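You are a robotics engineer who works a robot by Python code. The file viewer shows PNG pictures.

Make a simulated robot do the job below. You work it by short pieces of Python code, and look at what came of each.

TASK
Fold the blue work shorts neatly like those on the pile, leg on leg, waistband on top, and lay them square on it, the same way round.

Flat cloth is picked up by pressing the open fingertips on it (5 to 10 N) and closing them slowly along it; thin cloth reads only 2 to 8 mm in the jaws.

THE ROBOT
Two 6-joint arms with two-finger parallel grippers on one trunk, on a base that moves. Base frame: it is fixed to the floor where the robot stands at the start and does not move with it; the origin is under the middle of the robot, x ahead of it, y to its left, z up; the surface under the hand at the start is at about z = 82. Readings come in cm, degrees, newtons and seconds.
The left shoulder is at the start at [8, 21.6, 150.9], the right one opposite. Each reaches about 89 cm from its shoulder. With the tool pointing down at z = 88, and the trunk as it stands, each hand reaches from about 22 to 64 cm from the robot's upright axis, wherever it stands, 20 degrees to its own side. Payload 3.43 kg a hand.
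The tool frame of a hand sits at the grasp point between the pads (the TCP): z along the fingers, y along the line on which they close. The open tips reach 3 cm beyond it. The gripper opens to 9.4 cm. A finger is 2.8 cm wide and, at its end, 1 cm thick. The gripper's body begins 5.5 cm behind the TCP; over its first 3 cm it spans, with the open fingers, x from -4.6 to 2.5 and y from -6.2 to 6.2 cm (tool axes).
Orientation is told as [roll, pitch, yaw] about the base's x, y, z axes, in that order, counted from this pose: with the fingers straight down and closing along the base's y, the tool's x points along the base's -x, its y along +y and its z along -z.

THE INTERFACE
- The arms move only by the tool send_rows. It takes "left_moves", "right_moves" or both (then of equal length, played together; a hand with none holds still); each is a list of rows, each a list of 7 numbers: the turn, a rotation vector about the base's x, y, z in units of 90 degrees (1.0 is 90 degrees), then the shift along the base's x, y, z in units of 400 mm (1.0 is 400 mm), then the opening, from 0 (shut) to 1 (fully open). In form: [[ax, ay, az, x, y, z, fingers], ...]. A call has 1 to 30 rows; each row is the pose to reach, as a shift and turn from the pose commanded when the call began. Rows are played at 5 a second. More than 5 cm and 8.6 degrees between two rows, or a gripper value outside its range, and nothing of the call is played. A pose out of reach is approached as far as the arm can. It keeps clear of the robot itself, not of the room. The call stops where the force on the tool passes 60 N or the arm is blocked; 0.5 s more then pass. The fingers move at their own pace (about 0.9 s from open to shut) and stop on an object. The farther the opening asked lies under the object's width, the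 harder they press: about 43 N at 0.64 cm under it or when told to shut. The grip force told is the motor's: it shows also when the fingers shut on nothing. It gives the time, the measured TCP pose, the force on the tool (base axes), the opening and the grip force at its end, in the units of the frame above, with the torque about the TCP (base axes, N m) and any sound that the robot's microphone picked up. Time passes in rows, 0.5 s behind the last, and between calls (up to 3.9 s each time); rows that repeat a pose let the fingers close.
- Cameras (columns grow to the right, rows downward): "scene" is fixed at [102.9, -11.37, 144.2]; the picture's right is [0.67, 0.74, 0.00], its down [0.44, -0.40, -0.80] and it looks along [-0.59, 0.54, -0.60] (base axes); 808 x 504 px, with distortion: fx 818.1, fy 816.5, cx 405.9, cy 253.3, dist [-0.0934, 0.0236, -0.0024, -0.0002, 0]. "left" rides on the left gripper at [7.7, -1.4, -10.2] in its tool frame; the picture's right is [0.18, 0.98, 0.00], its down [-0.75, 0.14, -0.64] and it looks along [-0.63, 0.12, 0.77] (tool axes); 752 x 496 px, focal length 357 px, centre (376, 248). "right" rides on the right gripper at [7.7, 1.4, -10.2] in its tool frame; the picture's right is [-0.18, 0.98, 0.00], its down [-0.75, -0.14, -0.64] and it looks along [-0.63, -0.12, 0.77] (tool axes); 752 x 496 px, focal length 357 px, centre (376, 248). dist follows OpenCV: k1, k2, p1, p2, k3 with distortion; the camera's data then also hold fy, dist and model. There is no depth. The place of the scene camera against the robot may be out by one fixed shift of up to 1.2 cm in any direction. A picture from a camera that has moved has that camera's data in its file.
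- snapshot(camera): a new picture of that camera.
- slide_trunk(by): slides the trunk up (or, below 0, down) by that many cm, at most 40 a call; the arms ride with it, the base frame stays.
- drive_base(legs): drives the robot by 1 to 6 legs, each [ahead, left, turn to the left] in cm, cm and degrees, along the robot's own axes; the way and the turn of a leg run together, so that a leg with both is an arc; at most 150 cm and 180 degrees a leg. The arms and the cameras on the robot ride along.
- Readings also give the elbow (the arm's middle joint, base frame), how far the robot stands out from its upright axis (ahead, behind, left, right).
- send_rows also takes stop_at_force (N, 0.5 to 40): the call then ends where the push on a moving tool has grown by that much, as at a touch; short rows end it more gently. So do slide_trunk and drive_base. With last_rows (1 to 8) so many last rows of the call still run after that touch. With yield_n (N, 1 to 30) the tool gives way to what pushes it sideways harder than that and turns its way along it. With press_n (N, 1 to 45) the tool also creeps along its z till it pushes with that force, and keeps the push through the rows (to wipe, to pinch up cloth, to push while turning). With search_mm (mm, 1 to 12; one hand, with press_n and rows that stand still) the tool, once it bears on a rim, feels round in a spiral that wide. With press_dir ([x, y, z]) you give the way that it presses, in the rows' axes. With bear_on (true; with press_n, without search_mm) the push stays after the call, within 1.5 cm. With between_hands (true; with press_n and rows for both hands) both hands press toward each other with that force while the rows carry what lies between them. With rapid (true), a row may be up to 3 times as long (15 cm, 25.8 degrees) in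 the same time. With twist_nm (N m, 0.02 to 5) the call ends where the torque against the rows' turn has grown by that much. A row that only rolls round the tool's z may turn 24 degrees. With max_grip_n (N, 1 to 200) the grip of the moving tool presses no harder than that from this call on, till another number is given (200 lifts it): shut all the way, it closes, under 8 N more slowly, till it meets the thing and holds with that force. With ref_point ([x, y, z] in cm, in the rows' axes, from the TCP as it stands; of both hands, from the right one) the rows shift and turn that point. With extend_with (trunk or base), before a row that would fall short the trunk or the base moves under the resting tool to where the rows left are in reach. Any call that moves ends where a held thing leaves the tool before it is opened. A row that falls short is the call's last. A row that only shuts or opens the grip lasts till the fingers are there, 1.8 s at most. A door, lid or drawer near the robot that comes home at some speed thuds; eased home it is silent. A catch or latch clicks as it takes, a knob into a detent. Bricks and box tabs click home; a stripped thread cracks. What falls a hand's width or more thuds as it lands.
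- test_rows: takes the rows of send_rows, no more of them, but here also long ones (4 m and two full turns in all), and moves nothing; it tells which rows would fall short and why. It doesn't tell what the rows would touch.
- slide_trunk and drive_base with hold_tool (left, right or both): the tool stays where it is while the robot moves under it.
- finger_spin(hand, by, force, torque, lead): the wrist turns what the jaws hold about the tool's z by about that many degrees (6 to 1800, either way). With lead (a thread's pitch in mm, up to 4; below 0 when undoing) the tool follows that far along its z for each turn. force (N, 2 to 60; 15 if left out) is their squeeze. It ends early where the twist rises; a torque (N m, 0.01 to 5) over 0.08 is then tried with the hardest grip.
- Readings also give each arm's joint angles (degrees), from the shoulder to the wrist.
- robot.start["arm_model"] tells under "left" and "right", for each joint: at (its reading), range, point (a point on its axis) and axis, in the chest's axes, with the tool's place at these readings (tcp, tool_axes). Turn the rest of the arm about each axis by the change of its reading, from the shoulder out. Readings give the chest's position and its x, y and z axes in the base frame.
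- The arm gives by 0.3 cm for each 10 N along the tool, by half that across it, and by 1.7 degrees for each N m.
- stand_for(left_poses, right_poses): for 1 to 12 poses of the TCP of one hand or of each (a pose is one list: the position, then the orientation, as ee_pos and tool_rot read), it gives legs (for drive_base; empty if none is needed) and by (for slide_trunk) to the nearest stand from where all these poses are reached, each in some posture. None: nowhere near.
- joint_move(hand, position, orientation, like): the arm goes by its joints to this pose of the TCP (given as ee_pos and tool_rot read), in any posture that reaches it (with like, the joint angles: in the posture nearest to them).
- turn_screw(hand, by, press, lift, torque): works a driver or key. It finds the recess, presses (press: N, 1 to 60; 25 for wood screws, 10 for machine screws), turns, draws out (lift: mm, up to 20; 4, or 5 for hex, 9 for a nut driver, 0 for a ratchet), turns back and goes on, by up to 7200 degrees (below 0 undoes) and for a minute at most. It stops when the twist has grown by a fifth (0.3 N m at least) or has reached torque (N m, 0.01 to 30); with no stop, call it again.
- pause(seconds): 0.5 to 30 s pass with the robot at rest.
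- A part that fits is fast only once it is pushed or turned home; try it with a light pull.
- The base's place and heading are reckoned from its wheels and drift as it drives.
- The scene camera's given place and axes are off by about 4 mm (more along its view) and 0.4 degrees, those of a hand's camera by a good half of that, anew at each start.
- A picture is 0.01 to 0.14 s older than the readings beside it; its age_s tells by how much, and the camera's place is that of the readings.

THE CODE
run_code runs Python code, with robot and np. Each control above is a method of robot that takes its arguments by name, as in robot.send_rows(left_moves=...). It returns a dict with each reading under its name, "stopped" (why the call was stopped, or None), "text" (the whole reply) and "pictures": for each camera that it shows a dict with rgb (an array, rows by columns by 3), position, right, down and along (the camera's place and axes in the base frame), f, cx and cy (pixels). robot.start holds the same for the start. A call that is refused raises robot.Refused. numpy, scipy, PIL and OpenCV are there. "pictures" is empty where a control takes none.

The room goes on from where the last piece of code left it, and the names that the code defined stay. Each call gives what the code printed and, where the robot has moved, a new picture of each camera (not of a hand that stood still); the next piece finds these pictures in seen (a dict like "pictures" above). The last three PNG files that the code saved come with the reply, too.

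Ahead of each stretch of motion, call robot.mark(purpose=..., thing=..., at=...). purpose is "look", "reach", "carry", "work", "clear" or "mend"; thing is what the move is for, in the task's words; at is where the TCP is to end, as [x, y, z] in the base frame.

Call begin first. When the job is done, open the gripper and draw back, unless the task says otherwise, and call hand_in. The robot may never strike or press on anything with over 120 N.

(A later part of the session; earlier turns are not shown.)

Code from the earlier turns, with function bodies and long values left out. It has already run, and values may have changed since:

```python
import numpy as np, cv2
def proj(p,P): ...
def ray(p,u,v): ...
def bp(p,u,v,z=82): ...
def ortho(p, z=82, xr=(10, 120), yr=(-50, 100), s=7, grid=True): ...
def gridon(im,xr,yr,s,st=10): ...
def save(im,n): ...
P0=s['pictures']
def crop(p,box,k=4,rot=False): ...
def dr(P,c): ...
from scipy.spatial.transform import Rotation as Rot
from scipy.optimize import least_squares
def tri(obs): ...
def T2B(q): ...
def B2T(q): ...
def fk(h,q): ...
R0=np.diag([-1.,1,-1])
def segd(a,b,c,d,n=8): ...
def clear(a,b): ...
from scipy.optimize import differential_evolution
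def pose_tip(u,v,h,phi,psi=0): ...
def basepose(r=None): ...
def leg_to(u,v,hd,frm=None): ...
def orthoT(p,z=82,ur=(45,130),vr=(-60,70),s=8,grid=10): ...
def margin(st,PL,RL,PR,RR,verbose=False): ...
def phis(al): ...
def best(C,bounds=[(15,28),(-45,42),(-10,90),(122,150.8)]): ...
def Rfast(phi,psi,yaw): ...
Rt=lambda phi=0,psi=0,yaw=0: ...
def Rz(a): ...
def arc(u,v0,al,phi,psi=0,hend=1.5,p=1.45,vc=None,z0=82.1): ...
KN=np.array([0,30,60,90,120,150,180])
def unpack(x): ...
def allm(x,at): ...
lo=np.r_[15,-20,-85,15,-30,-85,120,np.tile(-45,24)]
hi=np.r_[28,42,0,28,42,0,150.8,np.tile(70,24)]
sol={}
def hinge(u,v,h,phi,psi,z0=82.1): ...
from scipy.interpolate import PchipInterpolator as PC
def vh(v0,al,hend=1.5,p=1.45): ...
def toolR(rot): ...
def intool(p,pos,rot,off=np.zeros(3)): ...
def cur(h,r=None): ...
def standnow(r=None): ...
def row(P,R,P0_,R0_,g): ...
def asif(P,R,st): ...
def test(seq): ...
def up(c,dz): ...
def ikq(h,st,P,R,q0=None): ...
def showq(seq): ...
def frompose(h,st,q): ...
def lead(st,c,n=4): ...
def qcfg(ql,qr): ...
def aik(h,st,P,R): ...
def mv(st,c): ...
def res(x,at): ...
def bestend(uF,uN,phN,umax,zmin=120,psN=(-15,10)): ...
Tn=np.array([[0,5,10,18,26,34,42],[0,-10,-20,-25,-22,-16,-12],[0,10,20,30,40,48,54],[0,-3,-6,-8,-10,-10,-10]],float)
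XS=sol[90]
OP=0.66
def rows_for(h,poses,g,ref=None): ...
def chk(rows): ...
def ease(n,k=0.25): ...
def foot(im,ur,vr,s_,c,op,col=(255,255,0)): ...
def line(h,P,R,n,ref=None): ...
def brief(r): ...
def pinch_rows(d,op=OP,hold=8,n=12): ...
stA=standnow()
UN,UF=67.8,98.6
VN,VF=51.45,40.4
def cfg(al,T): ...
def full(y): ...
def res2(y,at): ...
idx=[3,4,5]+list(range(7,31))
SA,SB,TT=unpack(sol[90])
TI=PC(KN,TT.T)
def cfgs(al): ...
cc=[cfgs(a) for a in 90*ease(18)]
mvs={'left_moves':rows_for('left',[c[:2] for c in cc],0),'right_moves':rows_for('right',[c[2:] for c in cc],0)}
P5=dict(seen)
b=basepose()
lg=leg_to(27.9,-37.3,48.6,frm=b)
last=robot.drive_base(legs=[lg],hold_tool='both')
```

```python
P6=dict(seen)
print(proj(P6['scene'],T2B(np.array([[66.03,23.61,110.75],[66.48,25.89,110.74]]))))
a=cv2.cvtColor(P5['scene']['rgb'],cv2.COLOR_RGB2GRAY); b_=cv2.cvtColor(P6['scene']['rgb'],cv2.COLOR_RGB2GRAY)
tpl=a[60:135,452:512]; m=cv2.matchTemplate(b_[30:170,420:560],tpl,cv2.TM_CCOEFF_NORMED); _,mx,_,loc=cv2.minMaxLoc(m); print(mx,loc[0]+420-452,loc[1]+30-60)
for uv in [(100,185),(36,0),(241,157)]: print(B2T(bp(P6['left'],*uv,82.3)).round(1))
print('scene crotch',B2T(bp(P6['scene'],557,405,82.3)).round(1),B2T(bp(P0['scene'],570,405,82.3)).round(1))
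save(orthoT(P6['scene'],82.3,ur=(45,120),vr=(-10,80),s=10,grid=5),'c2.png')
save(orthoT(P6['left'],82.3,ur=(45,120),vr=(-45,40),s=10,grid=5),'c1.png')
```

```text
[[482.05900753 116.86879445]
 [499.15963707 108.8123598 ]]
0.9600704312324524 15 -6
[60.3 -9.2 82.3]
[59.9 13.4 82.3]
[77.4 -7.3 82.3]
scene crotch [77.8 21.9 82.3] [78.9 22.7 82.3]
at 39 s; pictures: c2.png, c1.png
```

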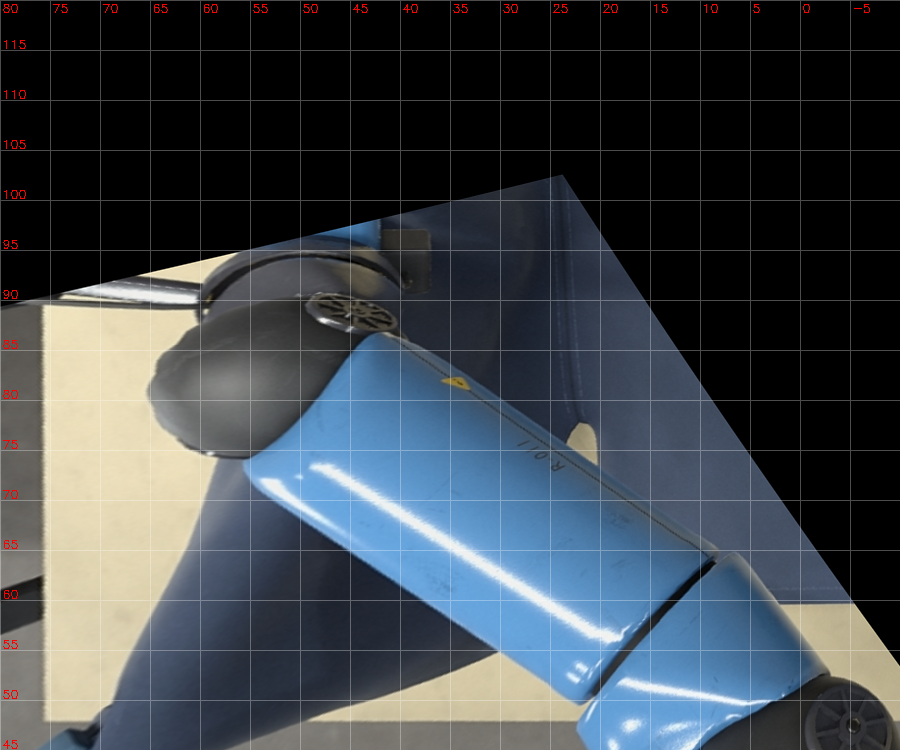

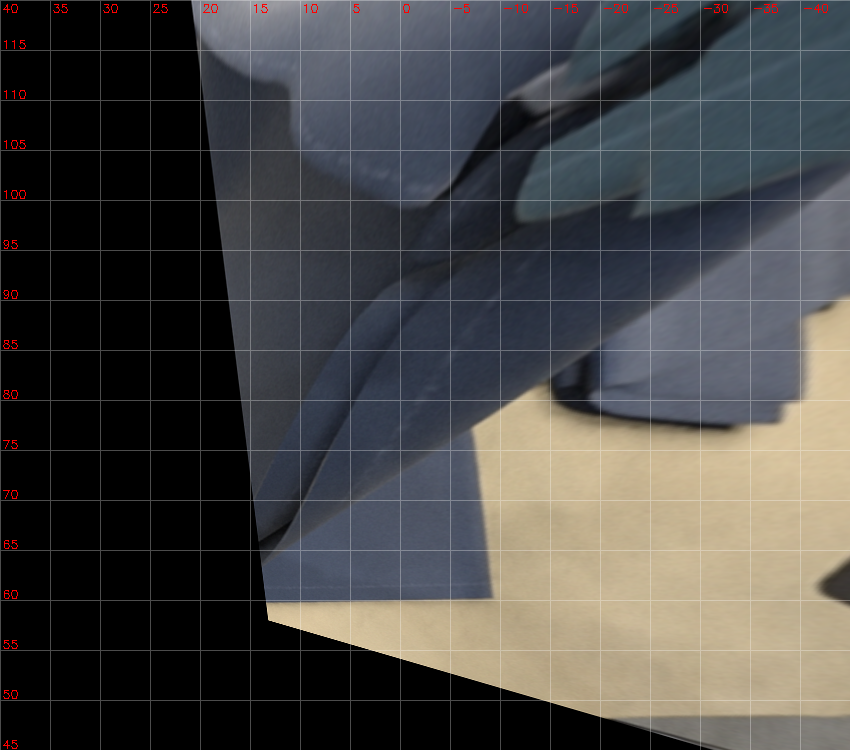

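```python
TT2=TT.copy(); TT2[0,3:]=[-24,-10,12,33]; TT2[1,-1]=-12
TI=PC(KN,TT2.T)
ENDV={'N':-5.3,'F':6.6}
def cfgB(al):
    t=TI(al); f=(al-90)/90
    n=list(vh(VN,al)); fr=list(vh(VF,al))
    n[0]+=2.3*(1-f)+(ENDV['N']-vh(VN,180)[0])*f; fr[0]+=2.8*(1-f)+(ENDV['F']-vh(VF,180)[0])*f
    return hinge(UN+0.4,*n,t[0],t[1],82.3)+hinge(UF+0.4,*fr,t[2],t[3],82.3)
stB=standnow()
for a in (90,120,150,165,180): print(a,mv(stB,cfgB(a)).round(1),cfgB(a)[0].round(1),cfgB(a)[2].round(1))
print(test([(stB,cfgB(a)) for a in list(range(100,180,10))+[175,180]]))
cc=[cfgB(a) for a in 90+68*ease(15)]
mvs={'left_moves':rows_for('left',[c[:2] for c in cc],0),'right_moves':rows_for('right',[c[2:] for c in cc],0)}
print([chk(m) for m in mvs.values()])
t=robot.test_rows(**mvs)['text']; print(t)
if t.startswith('every'):
    last=robot.send_rows(**mvs); brief(last); print(standnow())
```

```text
90 [ 8.1  0.9  2.9 36.6 18.4 20.4 23.6 57.1 49. ] [ 66.4  25.9 111.2] [ 97.8  23.  101.2]
120 [19.4  5.9  1.8 33.1 16.1 11.  13.9 43.8 54.9] [ 66.5  12.5 105.6] [97.9 14.8 97.4]
150 [23.5  7.2  4.5 31.4 12.4  6.5 10.9 22.4 61. ] [66.9  1.9 98.1] [98.1  8.9 92.9]
165 [21.3  6.6  6.9 30.8  9.2  5.5 10.2 11.  63.9] [67.2 -2.6 93.1] [98.3  6.5 90. ]
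180 [15.8  5.   9.2 30.7  2.4  5.4 10.4  2.  66.2] [67.6 -5.9 86.9] [98.5  4.9 86.5]
every row is in reach
[(np.float64(2.8), np.float64(4.9)), (np.float64(1.7), np.float64(1.4))]
every row is in reach
t 43.2 stopped None
left [67.05 -0.52 95.63] [21.9, 17.7, -77.3] F [-2.4, 1.7, 0.2] open 0.45 grip 11.1
right [98.18  7.65 91.42] [15.1, 55.3, -77.5] F [-0.6, 1.6, -2.4] open 0.85 grip 38.8
[ 29.41753885 -35.67393177  49.45106607 130.05      ]
at 43 s; pictures: scene, right, left
```

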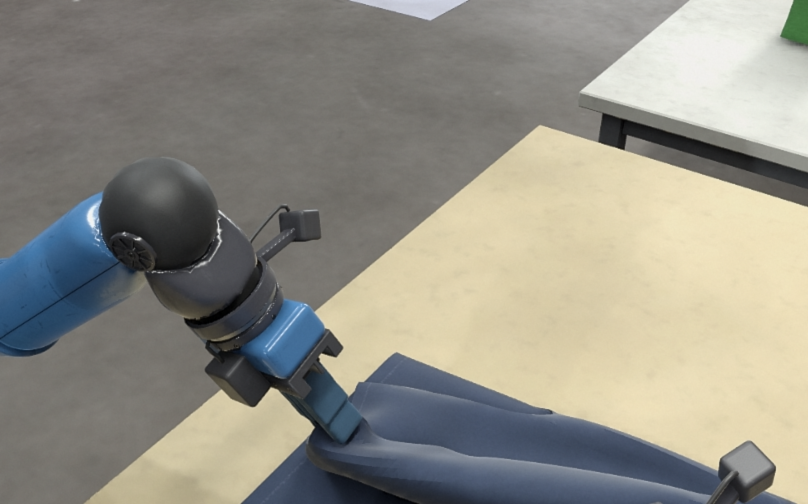

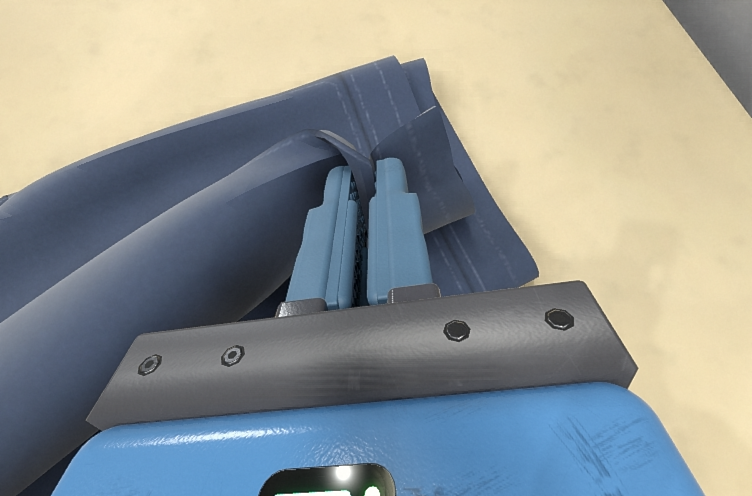

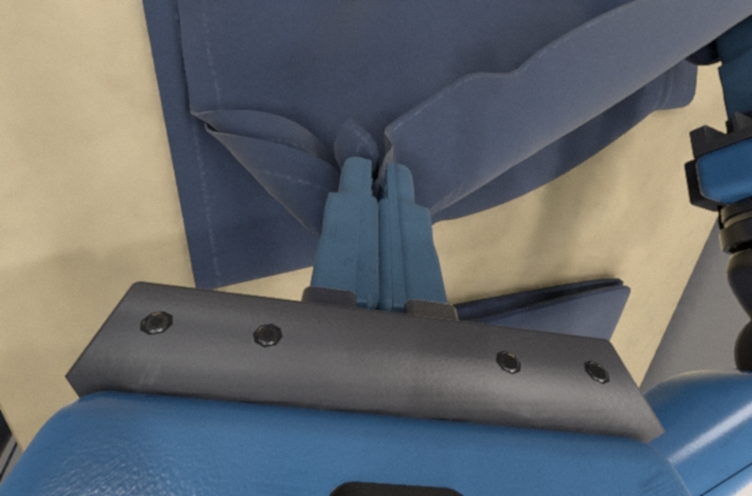

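```python
P7=dict(seen)
def br(im,k=1.5): return np.clip(im.astype(float)*k,0,255).astype(np.uint8)
save(br(crop(P7['scene'],(240,330,640,504),3)),'c1.png')
save(br(orthoT(P7['left'],82.5,ur=(50,115),vr=(-25,30),s=14,grid=5),1.3),'c2.png')
save(br(orthoT(P7['right'],82.5,ur=(65,120),vr=(-20,35),s=14,grid=5),1.2),'c3.png')
for uv in [(358,383),(397,352),(550,410)]: print(B2T(bp(P7['scene'],*uv,83)).round(1))
```

```text
[59.6 12.3 83. ]
[60.2 18.5 83. ]
[77.7 20.3 83. ]
at 43 s; pictures: c1.png, c2.png, c3.png
```

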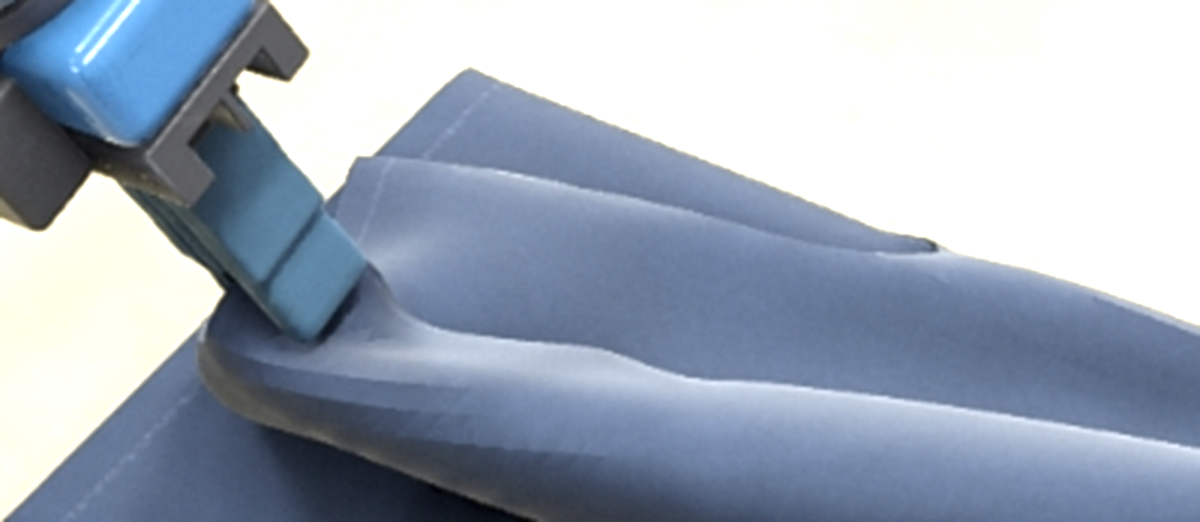

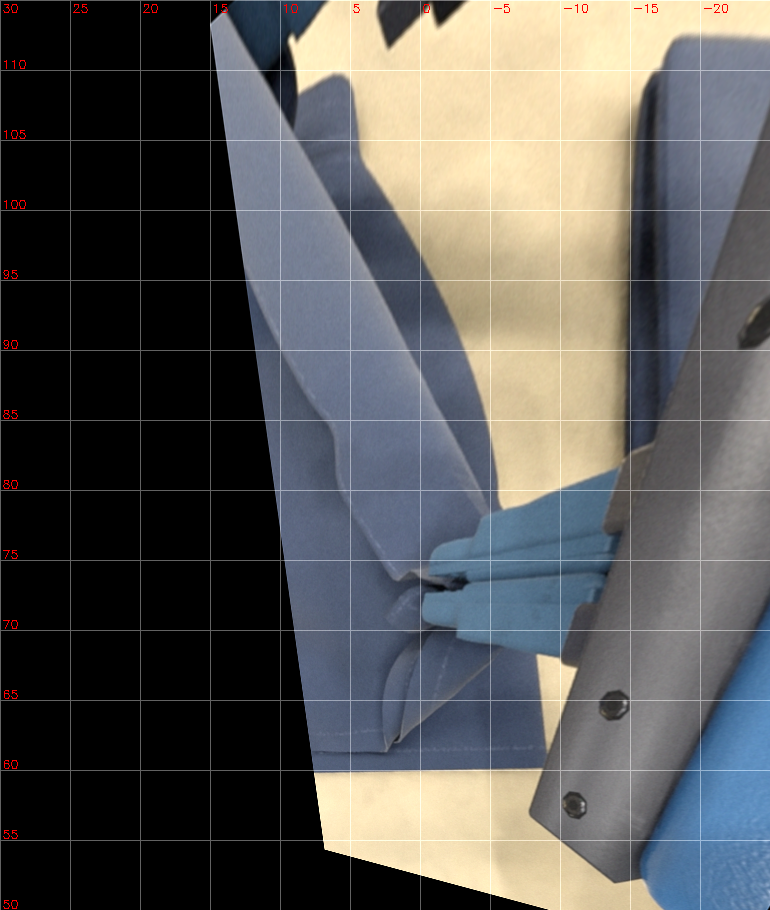

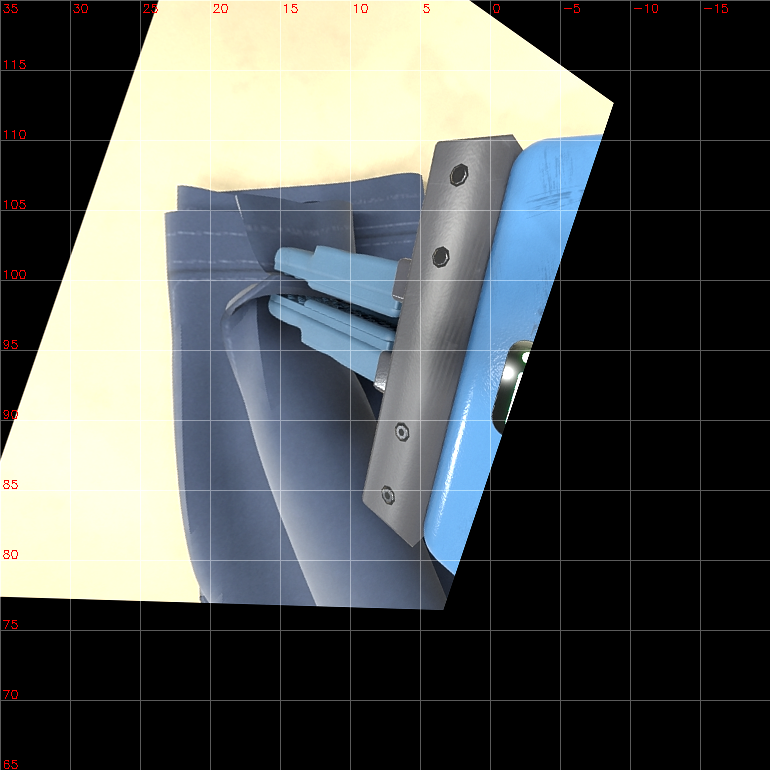

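```python
stB=standnow()
# knots: near (v,h,phi,psi), far (v,h,phi,psi)
def cf(k,uN=UN+0.4,uF=UF+0.4): return hinge(uN,k[0],k[1],k[2],k[3],82.3)+hinge(uF,k[4],k[5],k[6],k[7],82.3)
def kn(h,u=None):
    P,R=cur(h); H=P+3*R[:,2]-1.2*R[:,0]; e=Rot.from_matrix(R@R0.T@Rz(90)).as_euler('XYZ',degrees=True); return H,e
print(kn('left'),kn('right'))
(Hn,en),(Hf,ef)=kn('left'),kn('right')
k0=[Hn[1],Hn[2]-82.3,en[0],en[1],Hf[1],Hf[2]-82.3,ef[0],ef[1]]
K=np.array([k0,[8,20.5,22,-22,14.5,11.5,55,-14],[19.5,27.5,25,-20,22,15.5,52,-14]])
for k in K: print(mv(stB,cf(k)).round(1))
pc=PC([0,.5,1],K); cc=[cf(pc(f)) for f in ease(13)]
mvs={'left_moves':rows_for('left',[c[:2] for c in cc],0),'right_moves':rows_for('right',[c[2:] for c in cc],0)}
print([chk(m) for m in mvs.values()])
t=robot.test_rows(**mvs)['text']; print(t)
if t.startswith('every'):
    robot.mark(purpose='mend',thing='blue work shorts, inner hem corner of the upper leg',at=[float(a) for a in T2B(cc[-1][0])])
    last=robot.send_rows(**mvs); brief(last); print(standnow())
```

```text
(array([68.16994708, -0.81690095, 92.61341875]), array([ 17.66166982, -21.93037145,  -0.10269751])) (array([98.97462259,  9.34149847, 88.78455575]), array([ 55.25349717, -15.34657409,  -0.17709821]))
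[22.7  7.   5.7 31.1 10.9  5.9 10.5 16.3 62.5]
[23.1  5.6  0.9 30.2 14.7  9.9 14.1 25.5 59. ]
[18.2  1.4  0.5 33.1 16.9 15.9 22.3 36.2 53.6]
[(np.float64(2.6), np.float64(0.9)), (np.float64(1.7), np.float64(0.7))]
every row is in reach
t 47.1 stopped None
left [ 67.21  19.33 112.85] [20.1, 25.1, -77.0] F [-1.1, 1.2, 1.9] open 0.45 grip 11.5
right [ 98.23  20.36 100.63] [13.9, 52.3, -76.9] F [-0.8, 1.0, -1.8] open 0.85 grip 39.0
[ 29.42950582 -35.66639577  49.45613694 130.05      ]
at 47 s; pictures: scene, right, left
```

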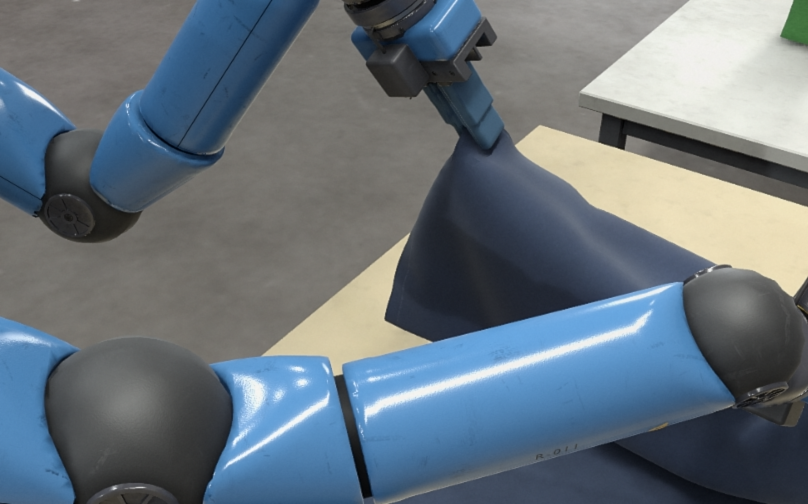

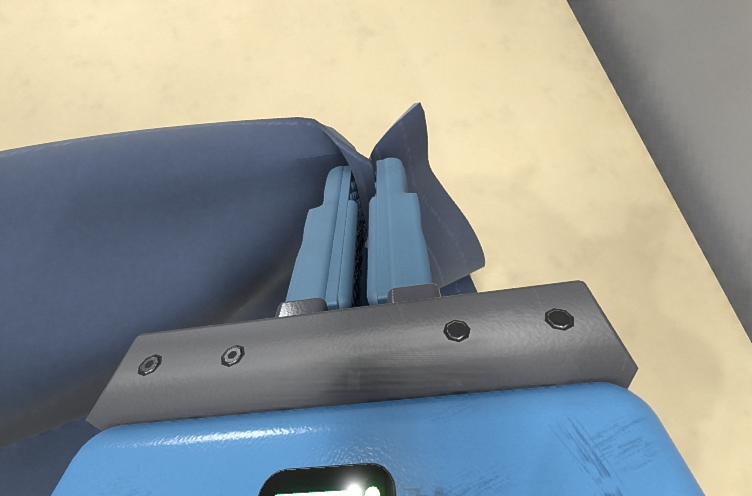

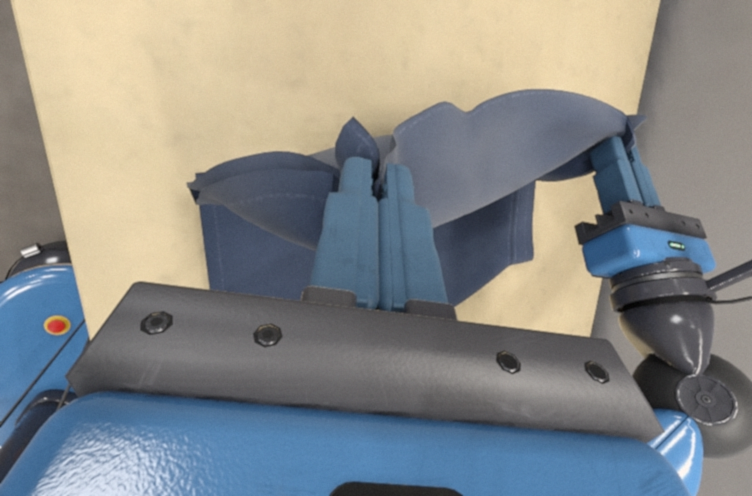

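```python
P8=dict(seen)
def sc(p,off=(0.8,-0.4,0)):
    q=dict(p); q['position']=p['position']+T2B(np.array(off,float)); return q
for uv in [(188,186),(196,175),(193,199)]:
    X,e=tri([(sc(P8['scene']),(385,320)),(P8['left'],uv)]); print(B2T(X).round(1),e)
save(br(crop(P8['left'],(160,90,420,310),4),1.3),'c1.png')
save(br(crop(P8['scene'],(350,100,600,370),4),1.6),'c2.png')
save(br(orthoT(P8['left'],82.5,ur=(50,115),vr=(-20,35),s=14,grid=5),1.2),'c3.png')
```

```text
[59.4 18.2 86.7] [array([-0.4, -0. ]), array([ 0.4, -0.2])]
[59.6 18.8 86.3] [array([5.1, 0.6]), array([-5.1,  3.2])]
[59.9 17.2 87.7] [array([-2. , -0.3]), array([ 2.2, -1.3])]
at 47 s; pictures: c1.png, c2.png, c3.png
```

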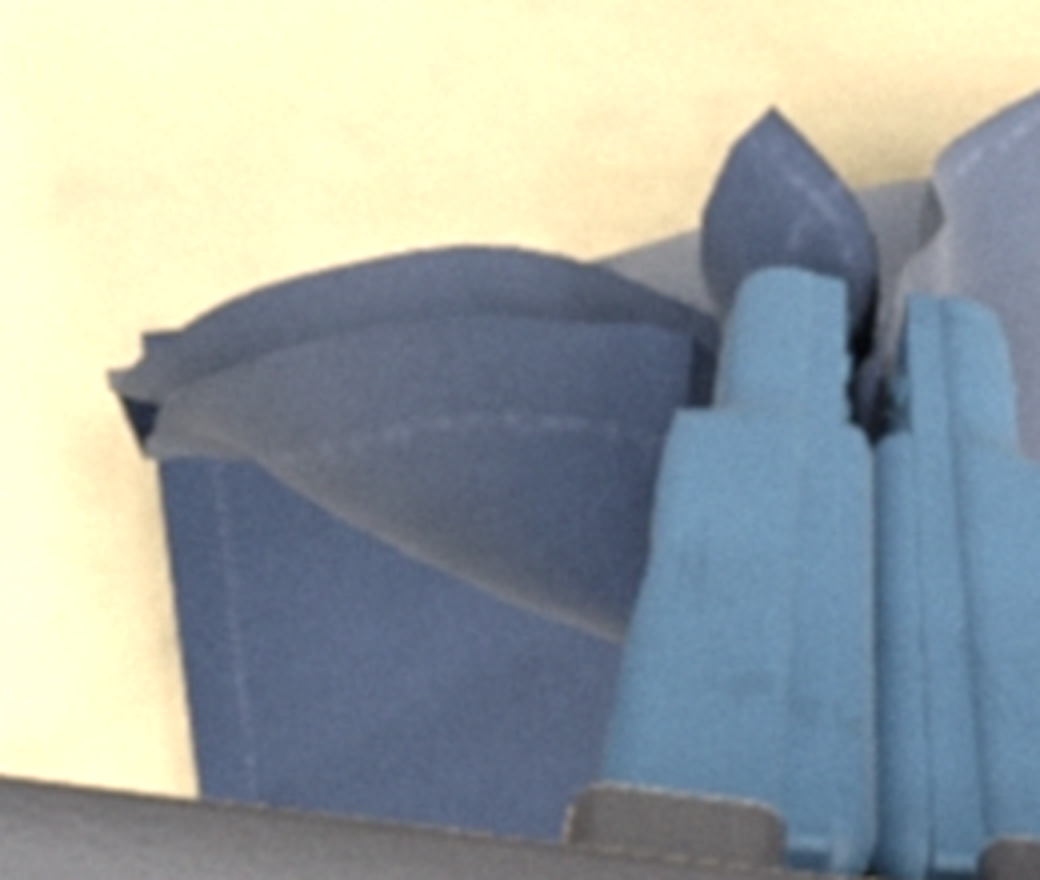

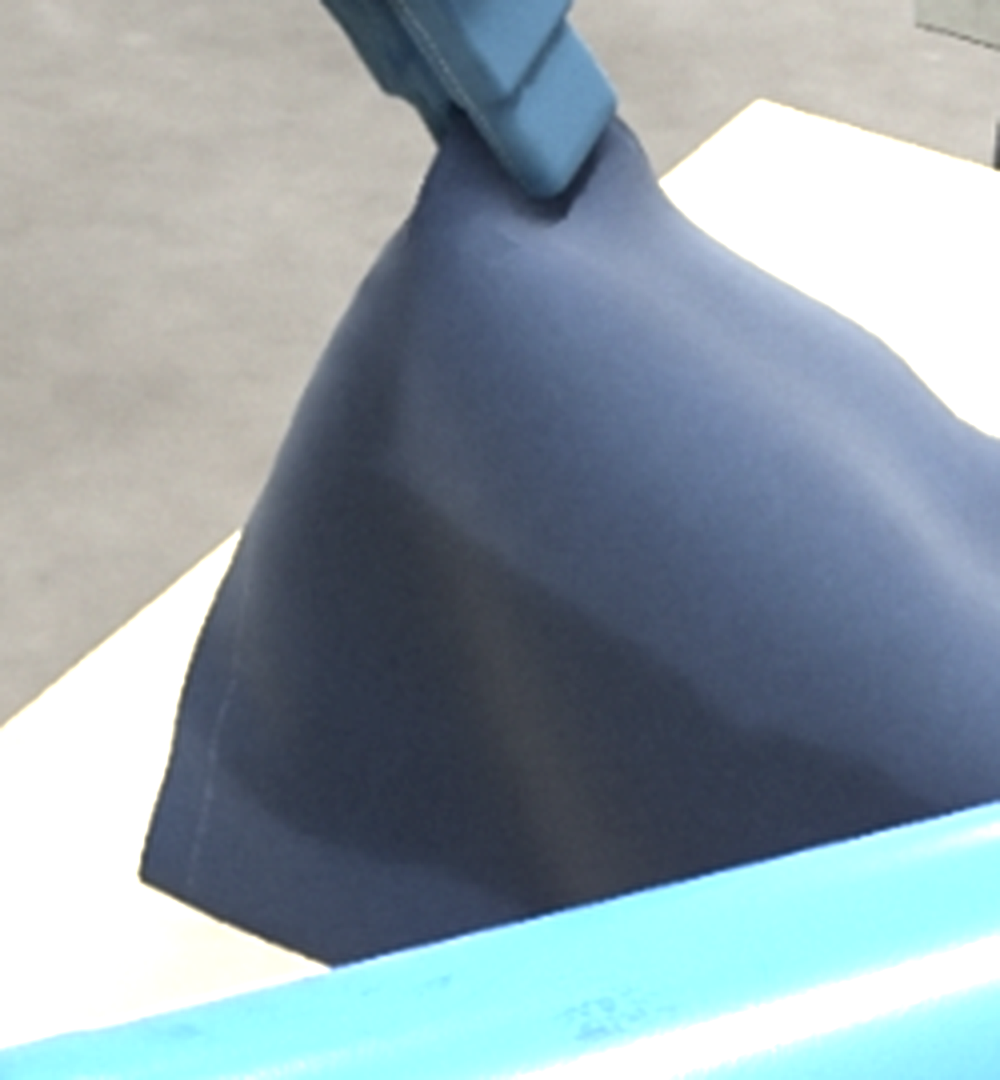

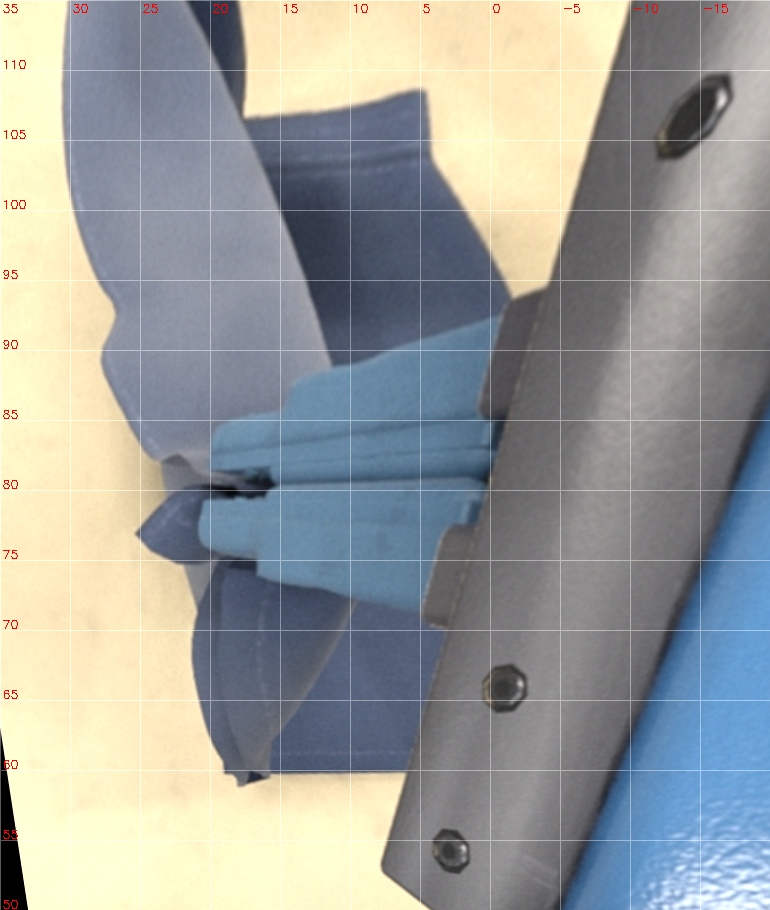

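```python
stB=standnow()
(Hn,en),(Hf,ef)=kn('left'),kn('right')
k0=[Hn[1],Hn[2]-82.3,en[0],en[1],Hf[1],Hf[2]-82.3,ef[0],ef[1]]
K=np.array([k0,[20.3,23.6,27,-19,22,14.3,53,-14],[16.5,21.6,29,-19,19.5,13.3,55,-14],[10,16.8,33,-18,16,10.8,58,-13],[3,10.3,41,-15,12.3,7.5,62,-11],[-2.3,4.5,52,-11,9.7,4.5,66,-9]])
for k in K: print(mv(stB,cf(k)).round(1))
d=np.r_[0,np.cumsum(np.linalg.norm(np.diff(K[:,:2],axis=0),axis=1)*[1.6,1.3,1,1,1])]; pc=PC(d/d[-1],K); cc=[cf(pc(f)) for f in ease(22)]
mvs={'left_moves':rows_for('left',[c[:2] for c in cc],0),'right_moves':rows_for('right',[c[2:] for c in cc],0)}
print([chk(m) for m in mvs.values()])
t=robot.test_rows(**mvs)['text']; print(t)
if t.startswith('every'):
    robot.mark(purpose='work',thing='blue work shorts, fold leg on leg',at=[float(a) for a in T2B(cc[-1][0])])
    last=robot.send_rows(**mvs); brief(last); print(standnow())
```

```text
[18.3  1.5  0.5 32.9 17.1 15.8 22.2 36.1 53.8]
[17.7  1.2  3.3 34.3 16.8 13.9 22.  36.  53.8]
[19.7  2.8  3.7 32.9 16.3 11.7 18.3 31.4 55.6]
[21.5  4.3  5.7 32.6 13.8  8.3 14.8 22.2 58.7]
[19.7  4.7  8.9 32.9  7.5  6.  12.2  9.5 62.8]
[14.4  4.  10.4 33.2 -0.8  5.5 11.2 -1.7 66.1]
[(np.float64(2.3), np.float64(2.8)), (np.float64(1.3), np.float64(1.1))]
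every row is in reach
t 53.0 stopped None
left [67.56 -3.89 89.6 ] [11.1, 52.0, -77.2] F [0.7, 2.7, 1.1] open 0.45 grip 11.1
right [98.55  7.46 89.08] [9.5, 65.9, -76.9] F [-1.0, -0.7, -2.8] open 0.85 grip 38.3
[ 29.42507485 -35.68589875  49.45613694 130.05      ]
at 53 s; pictures: scene, right, left
```

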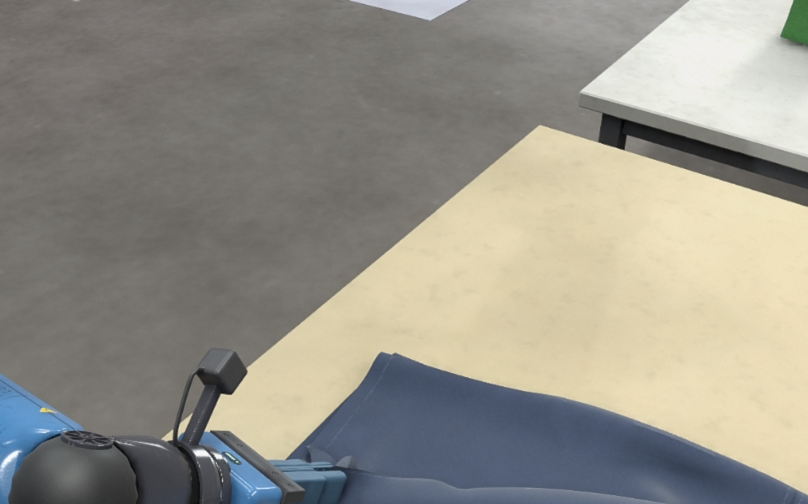

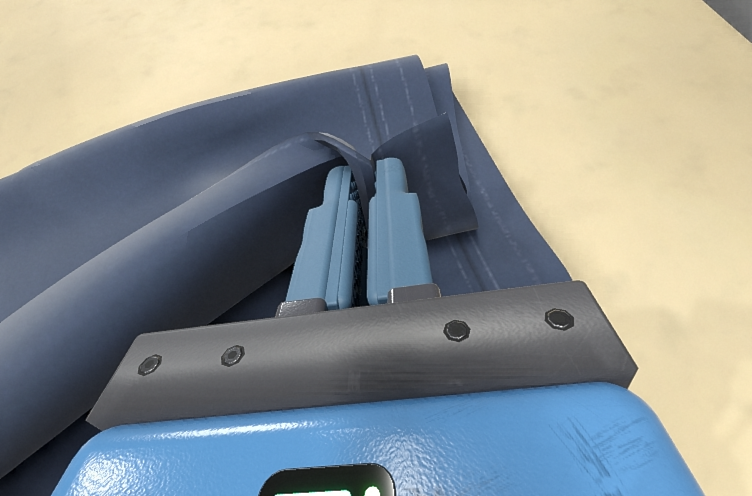

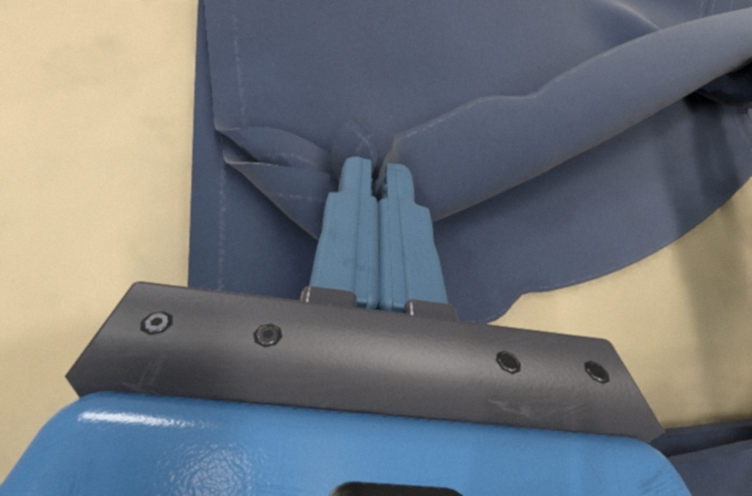

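```python
P9=dict(seen)
save(br(orthoT(P9['left'],83,ur=(50,115),vr=(-20,35),s=14,grid=5),1.3),'c1.png')
save(br(orthoT(P9['right'],83,ur=(65,120),vr=(-20,35),s=14,grid=5),1.2),'c2.png')
save(br(crop(P9['scene'],(260,330,808,504),2),1.6),'c3.png')
print(B2T(P9['left']['position']),B2T(P9['right']['position']))
for a,b in [((490,487),(497,97)),((520,488),(522,96))]:
    X,e=tri([(sc(P9['scene']),a),(P9['left'],b)]); print(B2T(X).round(1),e)
```

```text
[ 64.33179407  -6.80163741 101.69      ] [ 98.37086667   1.24707285 100.24      ]
[78.5  7.8 83.1] [array([-1.6,  3.8]), array([ 1.2, -5.9])]
[80.8  8.8 83. ] [array([-3.5,  8.2]), array([  3. , -12.3])]
at 53 s; pictures: c1.png, c2.png, c3.png
```

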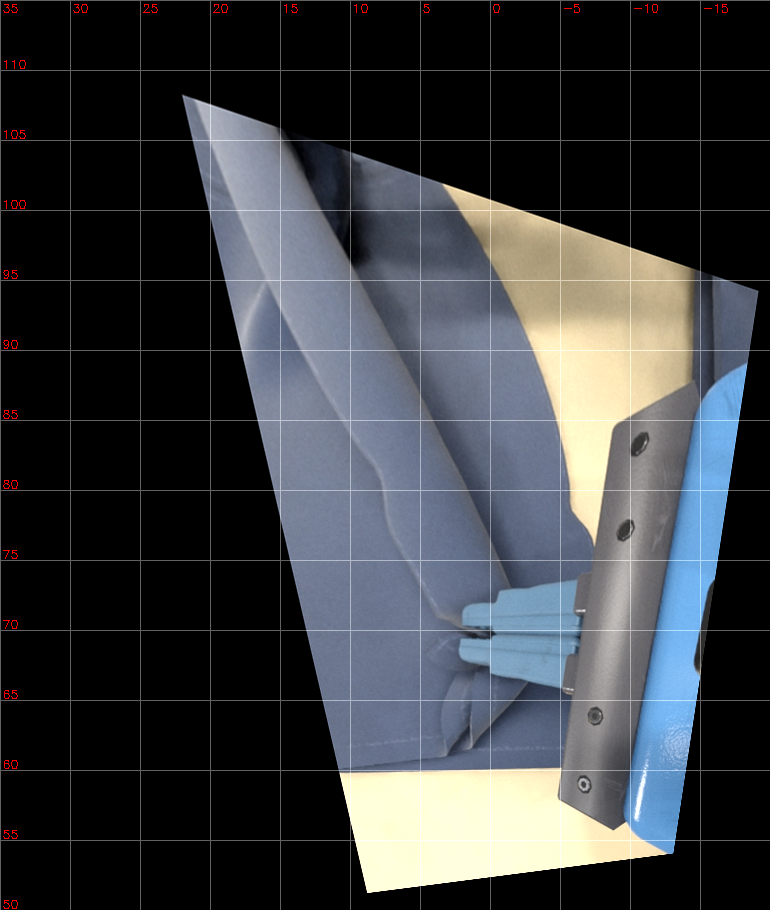

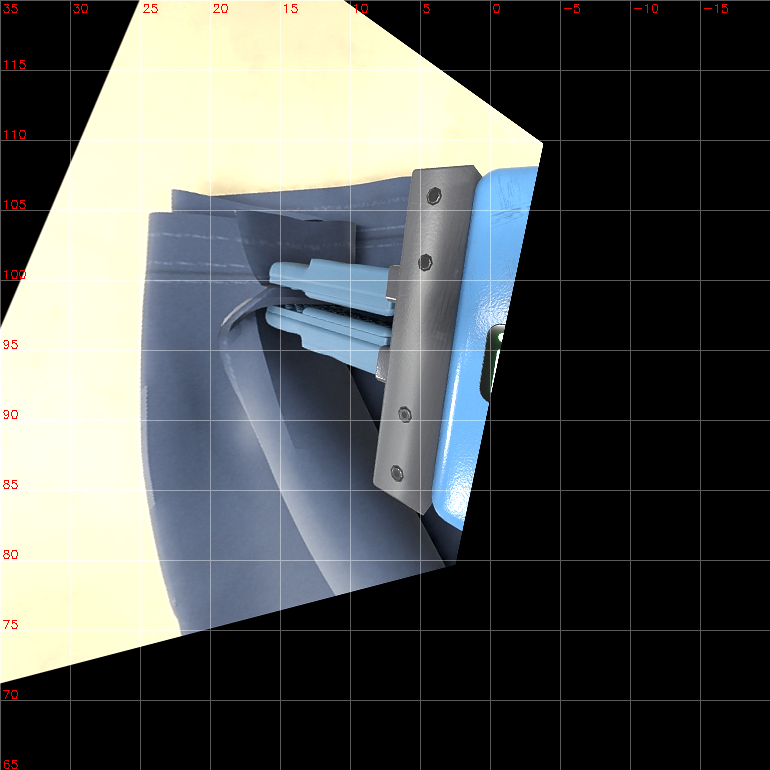

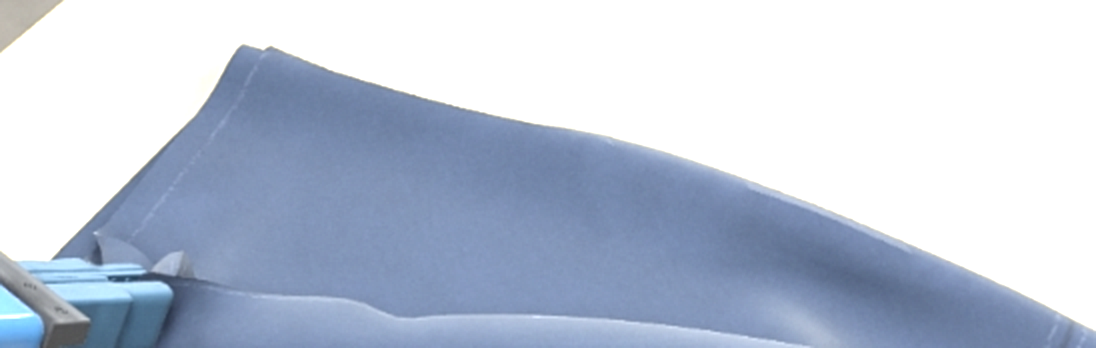

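```python
(Hn,en),(Hf,ef)=kn('left'),kn('right')
k0=[Hn[1],Hn[2]-82.3,en[0],en[1],Hf[1],Hf[2]-82.3,ef[0],ef[1]]
K=np.array([k0,[-3.6,3.8,50,-11,8.3,3.8,66,-9],[-7.5,4.2,38,-12,3.5,4.2,56,-9],[-12,6.5,24,-15,-1.5,6.5,46,-10],[-12.5,11,22,-18,-3,11,46,-12]])
for k in K: print(mv(stB,cf(k)).round(1))
pc=PC([0,3,6,9,12],K); cc=[cf(pc(f)) for f in range(1,13)]
g=[0.2,0.35,0.45,0.5,0.55,0.6]+[OP]*6
mvs={'left_moves':rows_for('left',[c[:2] for c in cc],g),'right_moves':rows_for('right',[c[2:] for c in cc],g)}
print([chk(m) for m in mvs.values()])
t=robot.test_rows(**mvs)['text']; print(t)
if t.startswith('every'):
    robot.mark(purpose='clear',thing='blue work shorts',at=[float(a) for a in T2B(cc[-1][0])])
    last=robot.send_rows(**mvs); brief(last); print(standnow())
```

```text
[14.4  4.  10.4 33.3 -0.8  5.5 11.1 -1.7 66.1]
[14.2  4.3  9.9 32.7 -0.9  5.5 10.5 -2.6 67.3]
[16.3  7.5  7.2 27.   1.1  5.7  9.1 -2.9 69.7]
[19.5 11.3  4.2 20.   3.8  5.9  8.5 -2.4 71.5]
[22.3 14.4  1.9 17.1  5.6  6.3  8.4 -2.  72.4]
[(np.float64(1.8), np.float64(5.6)), (np.float64(1.9), np.float64(4.1))]
every row is in reach
t 56.4 stopped None
left [ 67.28 -12.46  96.4 ] [17.6, 22.0, -77.4] F [-1.9, 0.8, 1.5] open 6.24 grip 0.0
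right [98.38 -4.33 96.19] [12.0, 45.9, -77.0] F [0.3, 0.8, -1.6] open 6.22 grip 0.1
[ 29.43482635 -35.68811424  49.45106607 130.05      ]
at 56 s; pictures: scene, right, left
```

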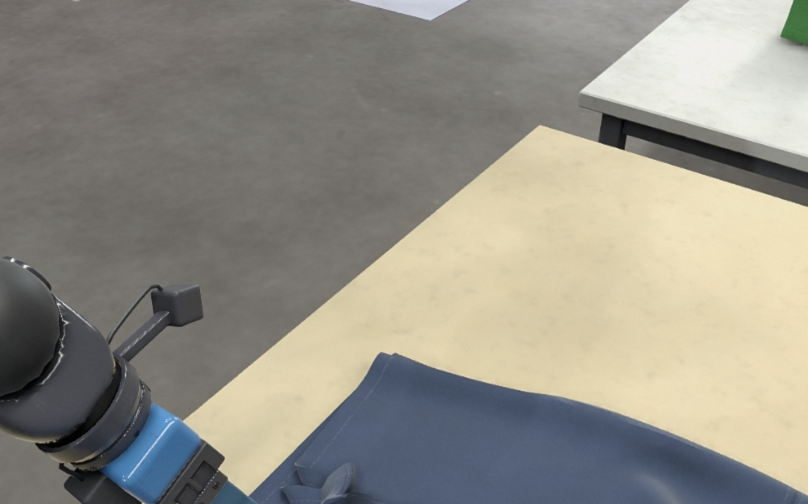

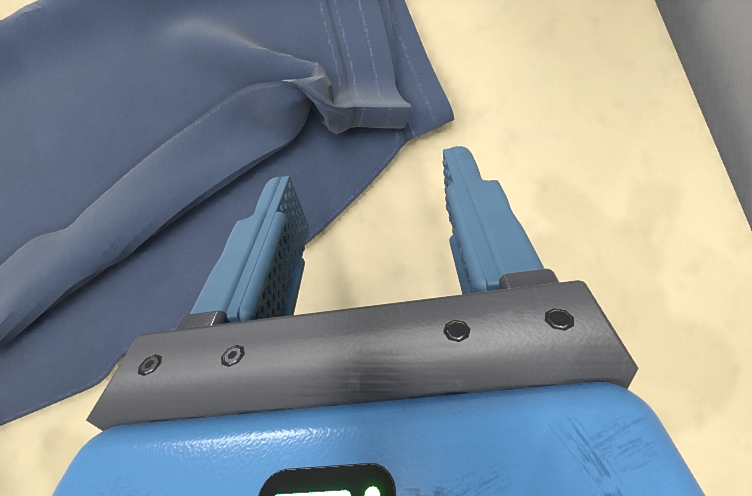

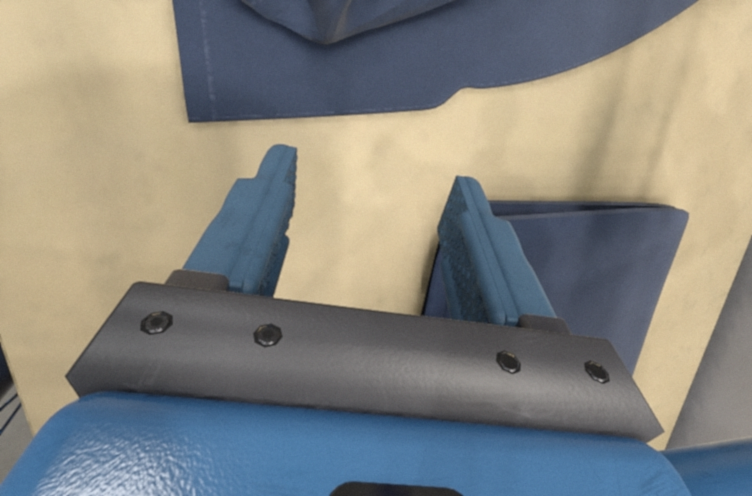

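```python
P10=dict(seen)
save(br(orthoT(P10['right'],83.5,ur=(55,115),vr=(-15,30),s=16,grid=5),1.2),'c1.png')
save(br(crop(P10['right'],(0,0,480,350),2),1.3),'c2.png')
a=br(crop(P10['scene'],(240,420,440,504),5),1.6); b_=br(crop(P10['left'],(170,0,503,130),3),1.6)
im=np.zeros((a.shape[0]+b_.shape[0],1000,3),np.uint8); im[:a.shape[0]]=a; im[a.shape[0]:,:b_.shape[1]]=b_; save(im,'c3.png')
print(B2T(P10['left']['position']),B2T(P10['right']['position']))
```

```text
[ 62.97428897  -8.75953932 107.94      ] [ 97.7265133   -6.32842772 108.8       ]
at 56 s; pictures: c1.png, c2.png, c3.png
```

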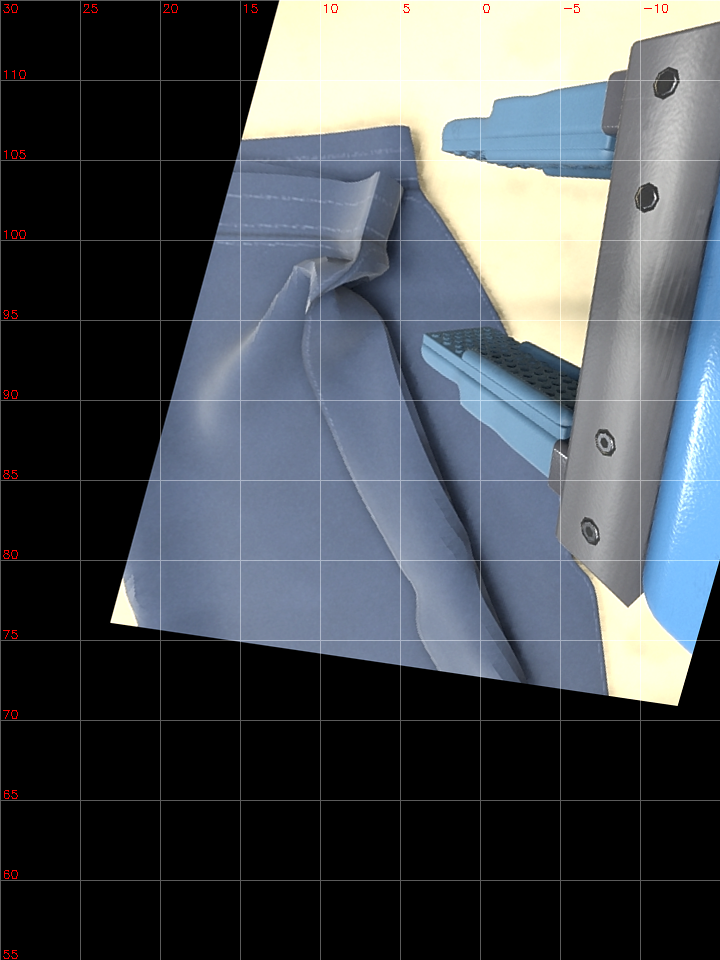

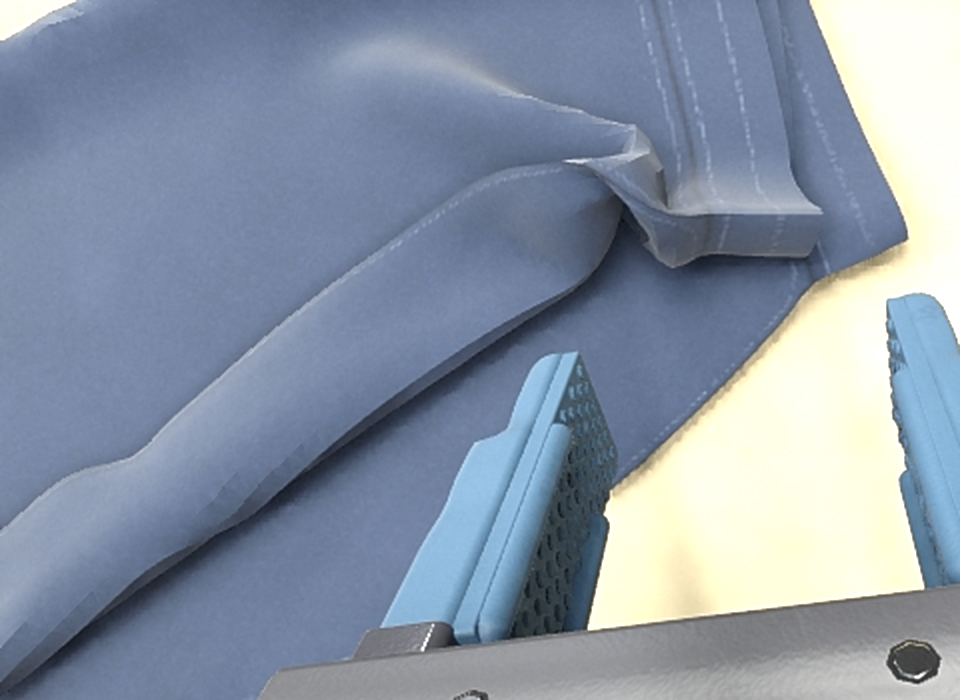

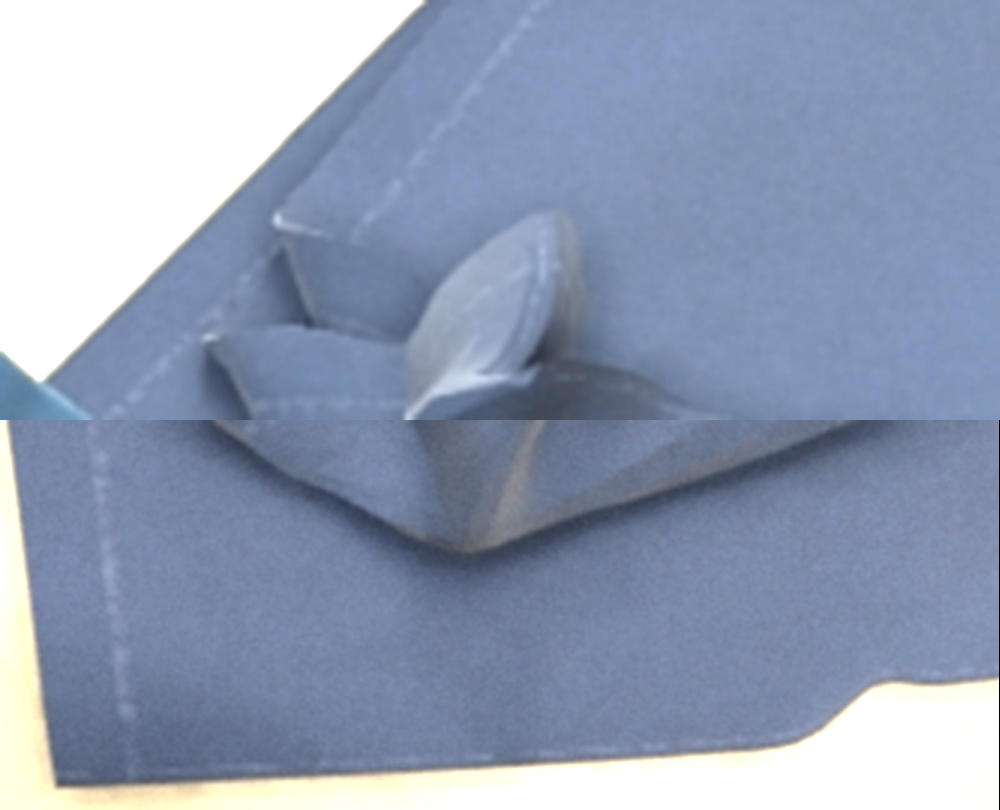

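```python
def tip(u,v,z,phi=0,psi=0,yaw=-90):
    R=Rt(phi,psi,yaw); return np.array([u,v,z],float)-3*R[:,2],R
Rpark=tip(62,-22,92,0,-15); 
CC=[tip(81,14,83.4,-15,0,-70)+Rpark, tip(87,-7,83.4,-15,0,-70)+Rpark, tip(98,14,83.4,-15,-10,-70)+Rpark, tip(104,2,83.4,-15,-10,-70)+Rpark,
    tip(85,22,92,0,0)+tip(68,5,83.4,-15), tip(85,22,92,0,0)+tip(61,-11,83.4,-15),
    tip(80.5,18.5,82.7)+tip(80.5,-2.5,82.7), tip(80.5,18.5,112,0,-30)+tip(80.5,-2.5,112,0,-30)]
r=differential_evolution(lambda x:-min(mv(x,c).min() for c in CC),[(20,28.5),(-10,30),(-60,10),(130,150.8)],maxiter=40,popsize=10,seed=0,tol=1e-3,polish=False)
print(r.x.round(1),-r.fun); print(np.array([mv(r.x,c) for c in CC]).round(1))
```

```text
[ 28.4  16.3 -33.4 144.9] -1.4391071681965428
[[15.4 20.7 13.  10.1 30.4 17.6 17.8 70.4 45.4]
 [ 4.3 20.7 20.4 10.1 18.9 23.2 17.8 48.9 45.4]
 [ 6.  20.7 21.1 10.1 32.1 21.6 17.8 74.5 45.4]
 [-1.4 20.7 32.8 10.1 32.1 33.2 17.8 64.  45.4]
 [19.2  6.3  3.  11.7  3.7 18.3 21.5 74.7 -1.4]
 [19.2 13.8  3.  11.  19.8 18.3 18.  74.7 17.8]
 [15.5 -1.3 10.8 25.4  7.  17.6 33.4 67.7 16. ]
 [40.4 20.6 -1.4  6.2  7.  17.6 23.1 58.9 15.1]]
at 56 s; pictures: none, as the robot has not moved
```

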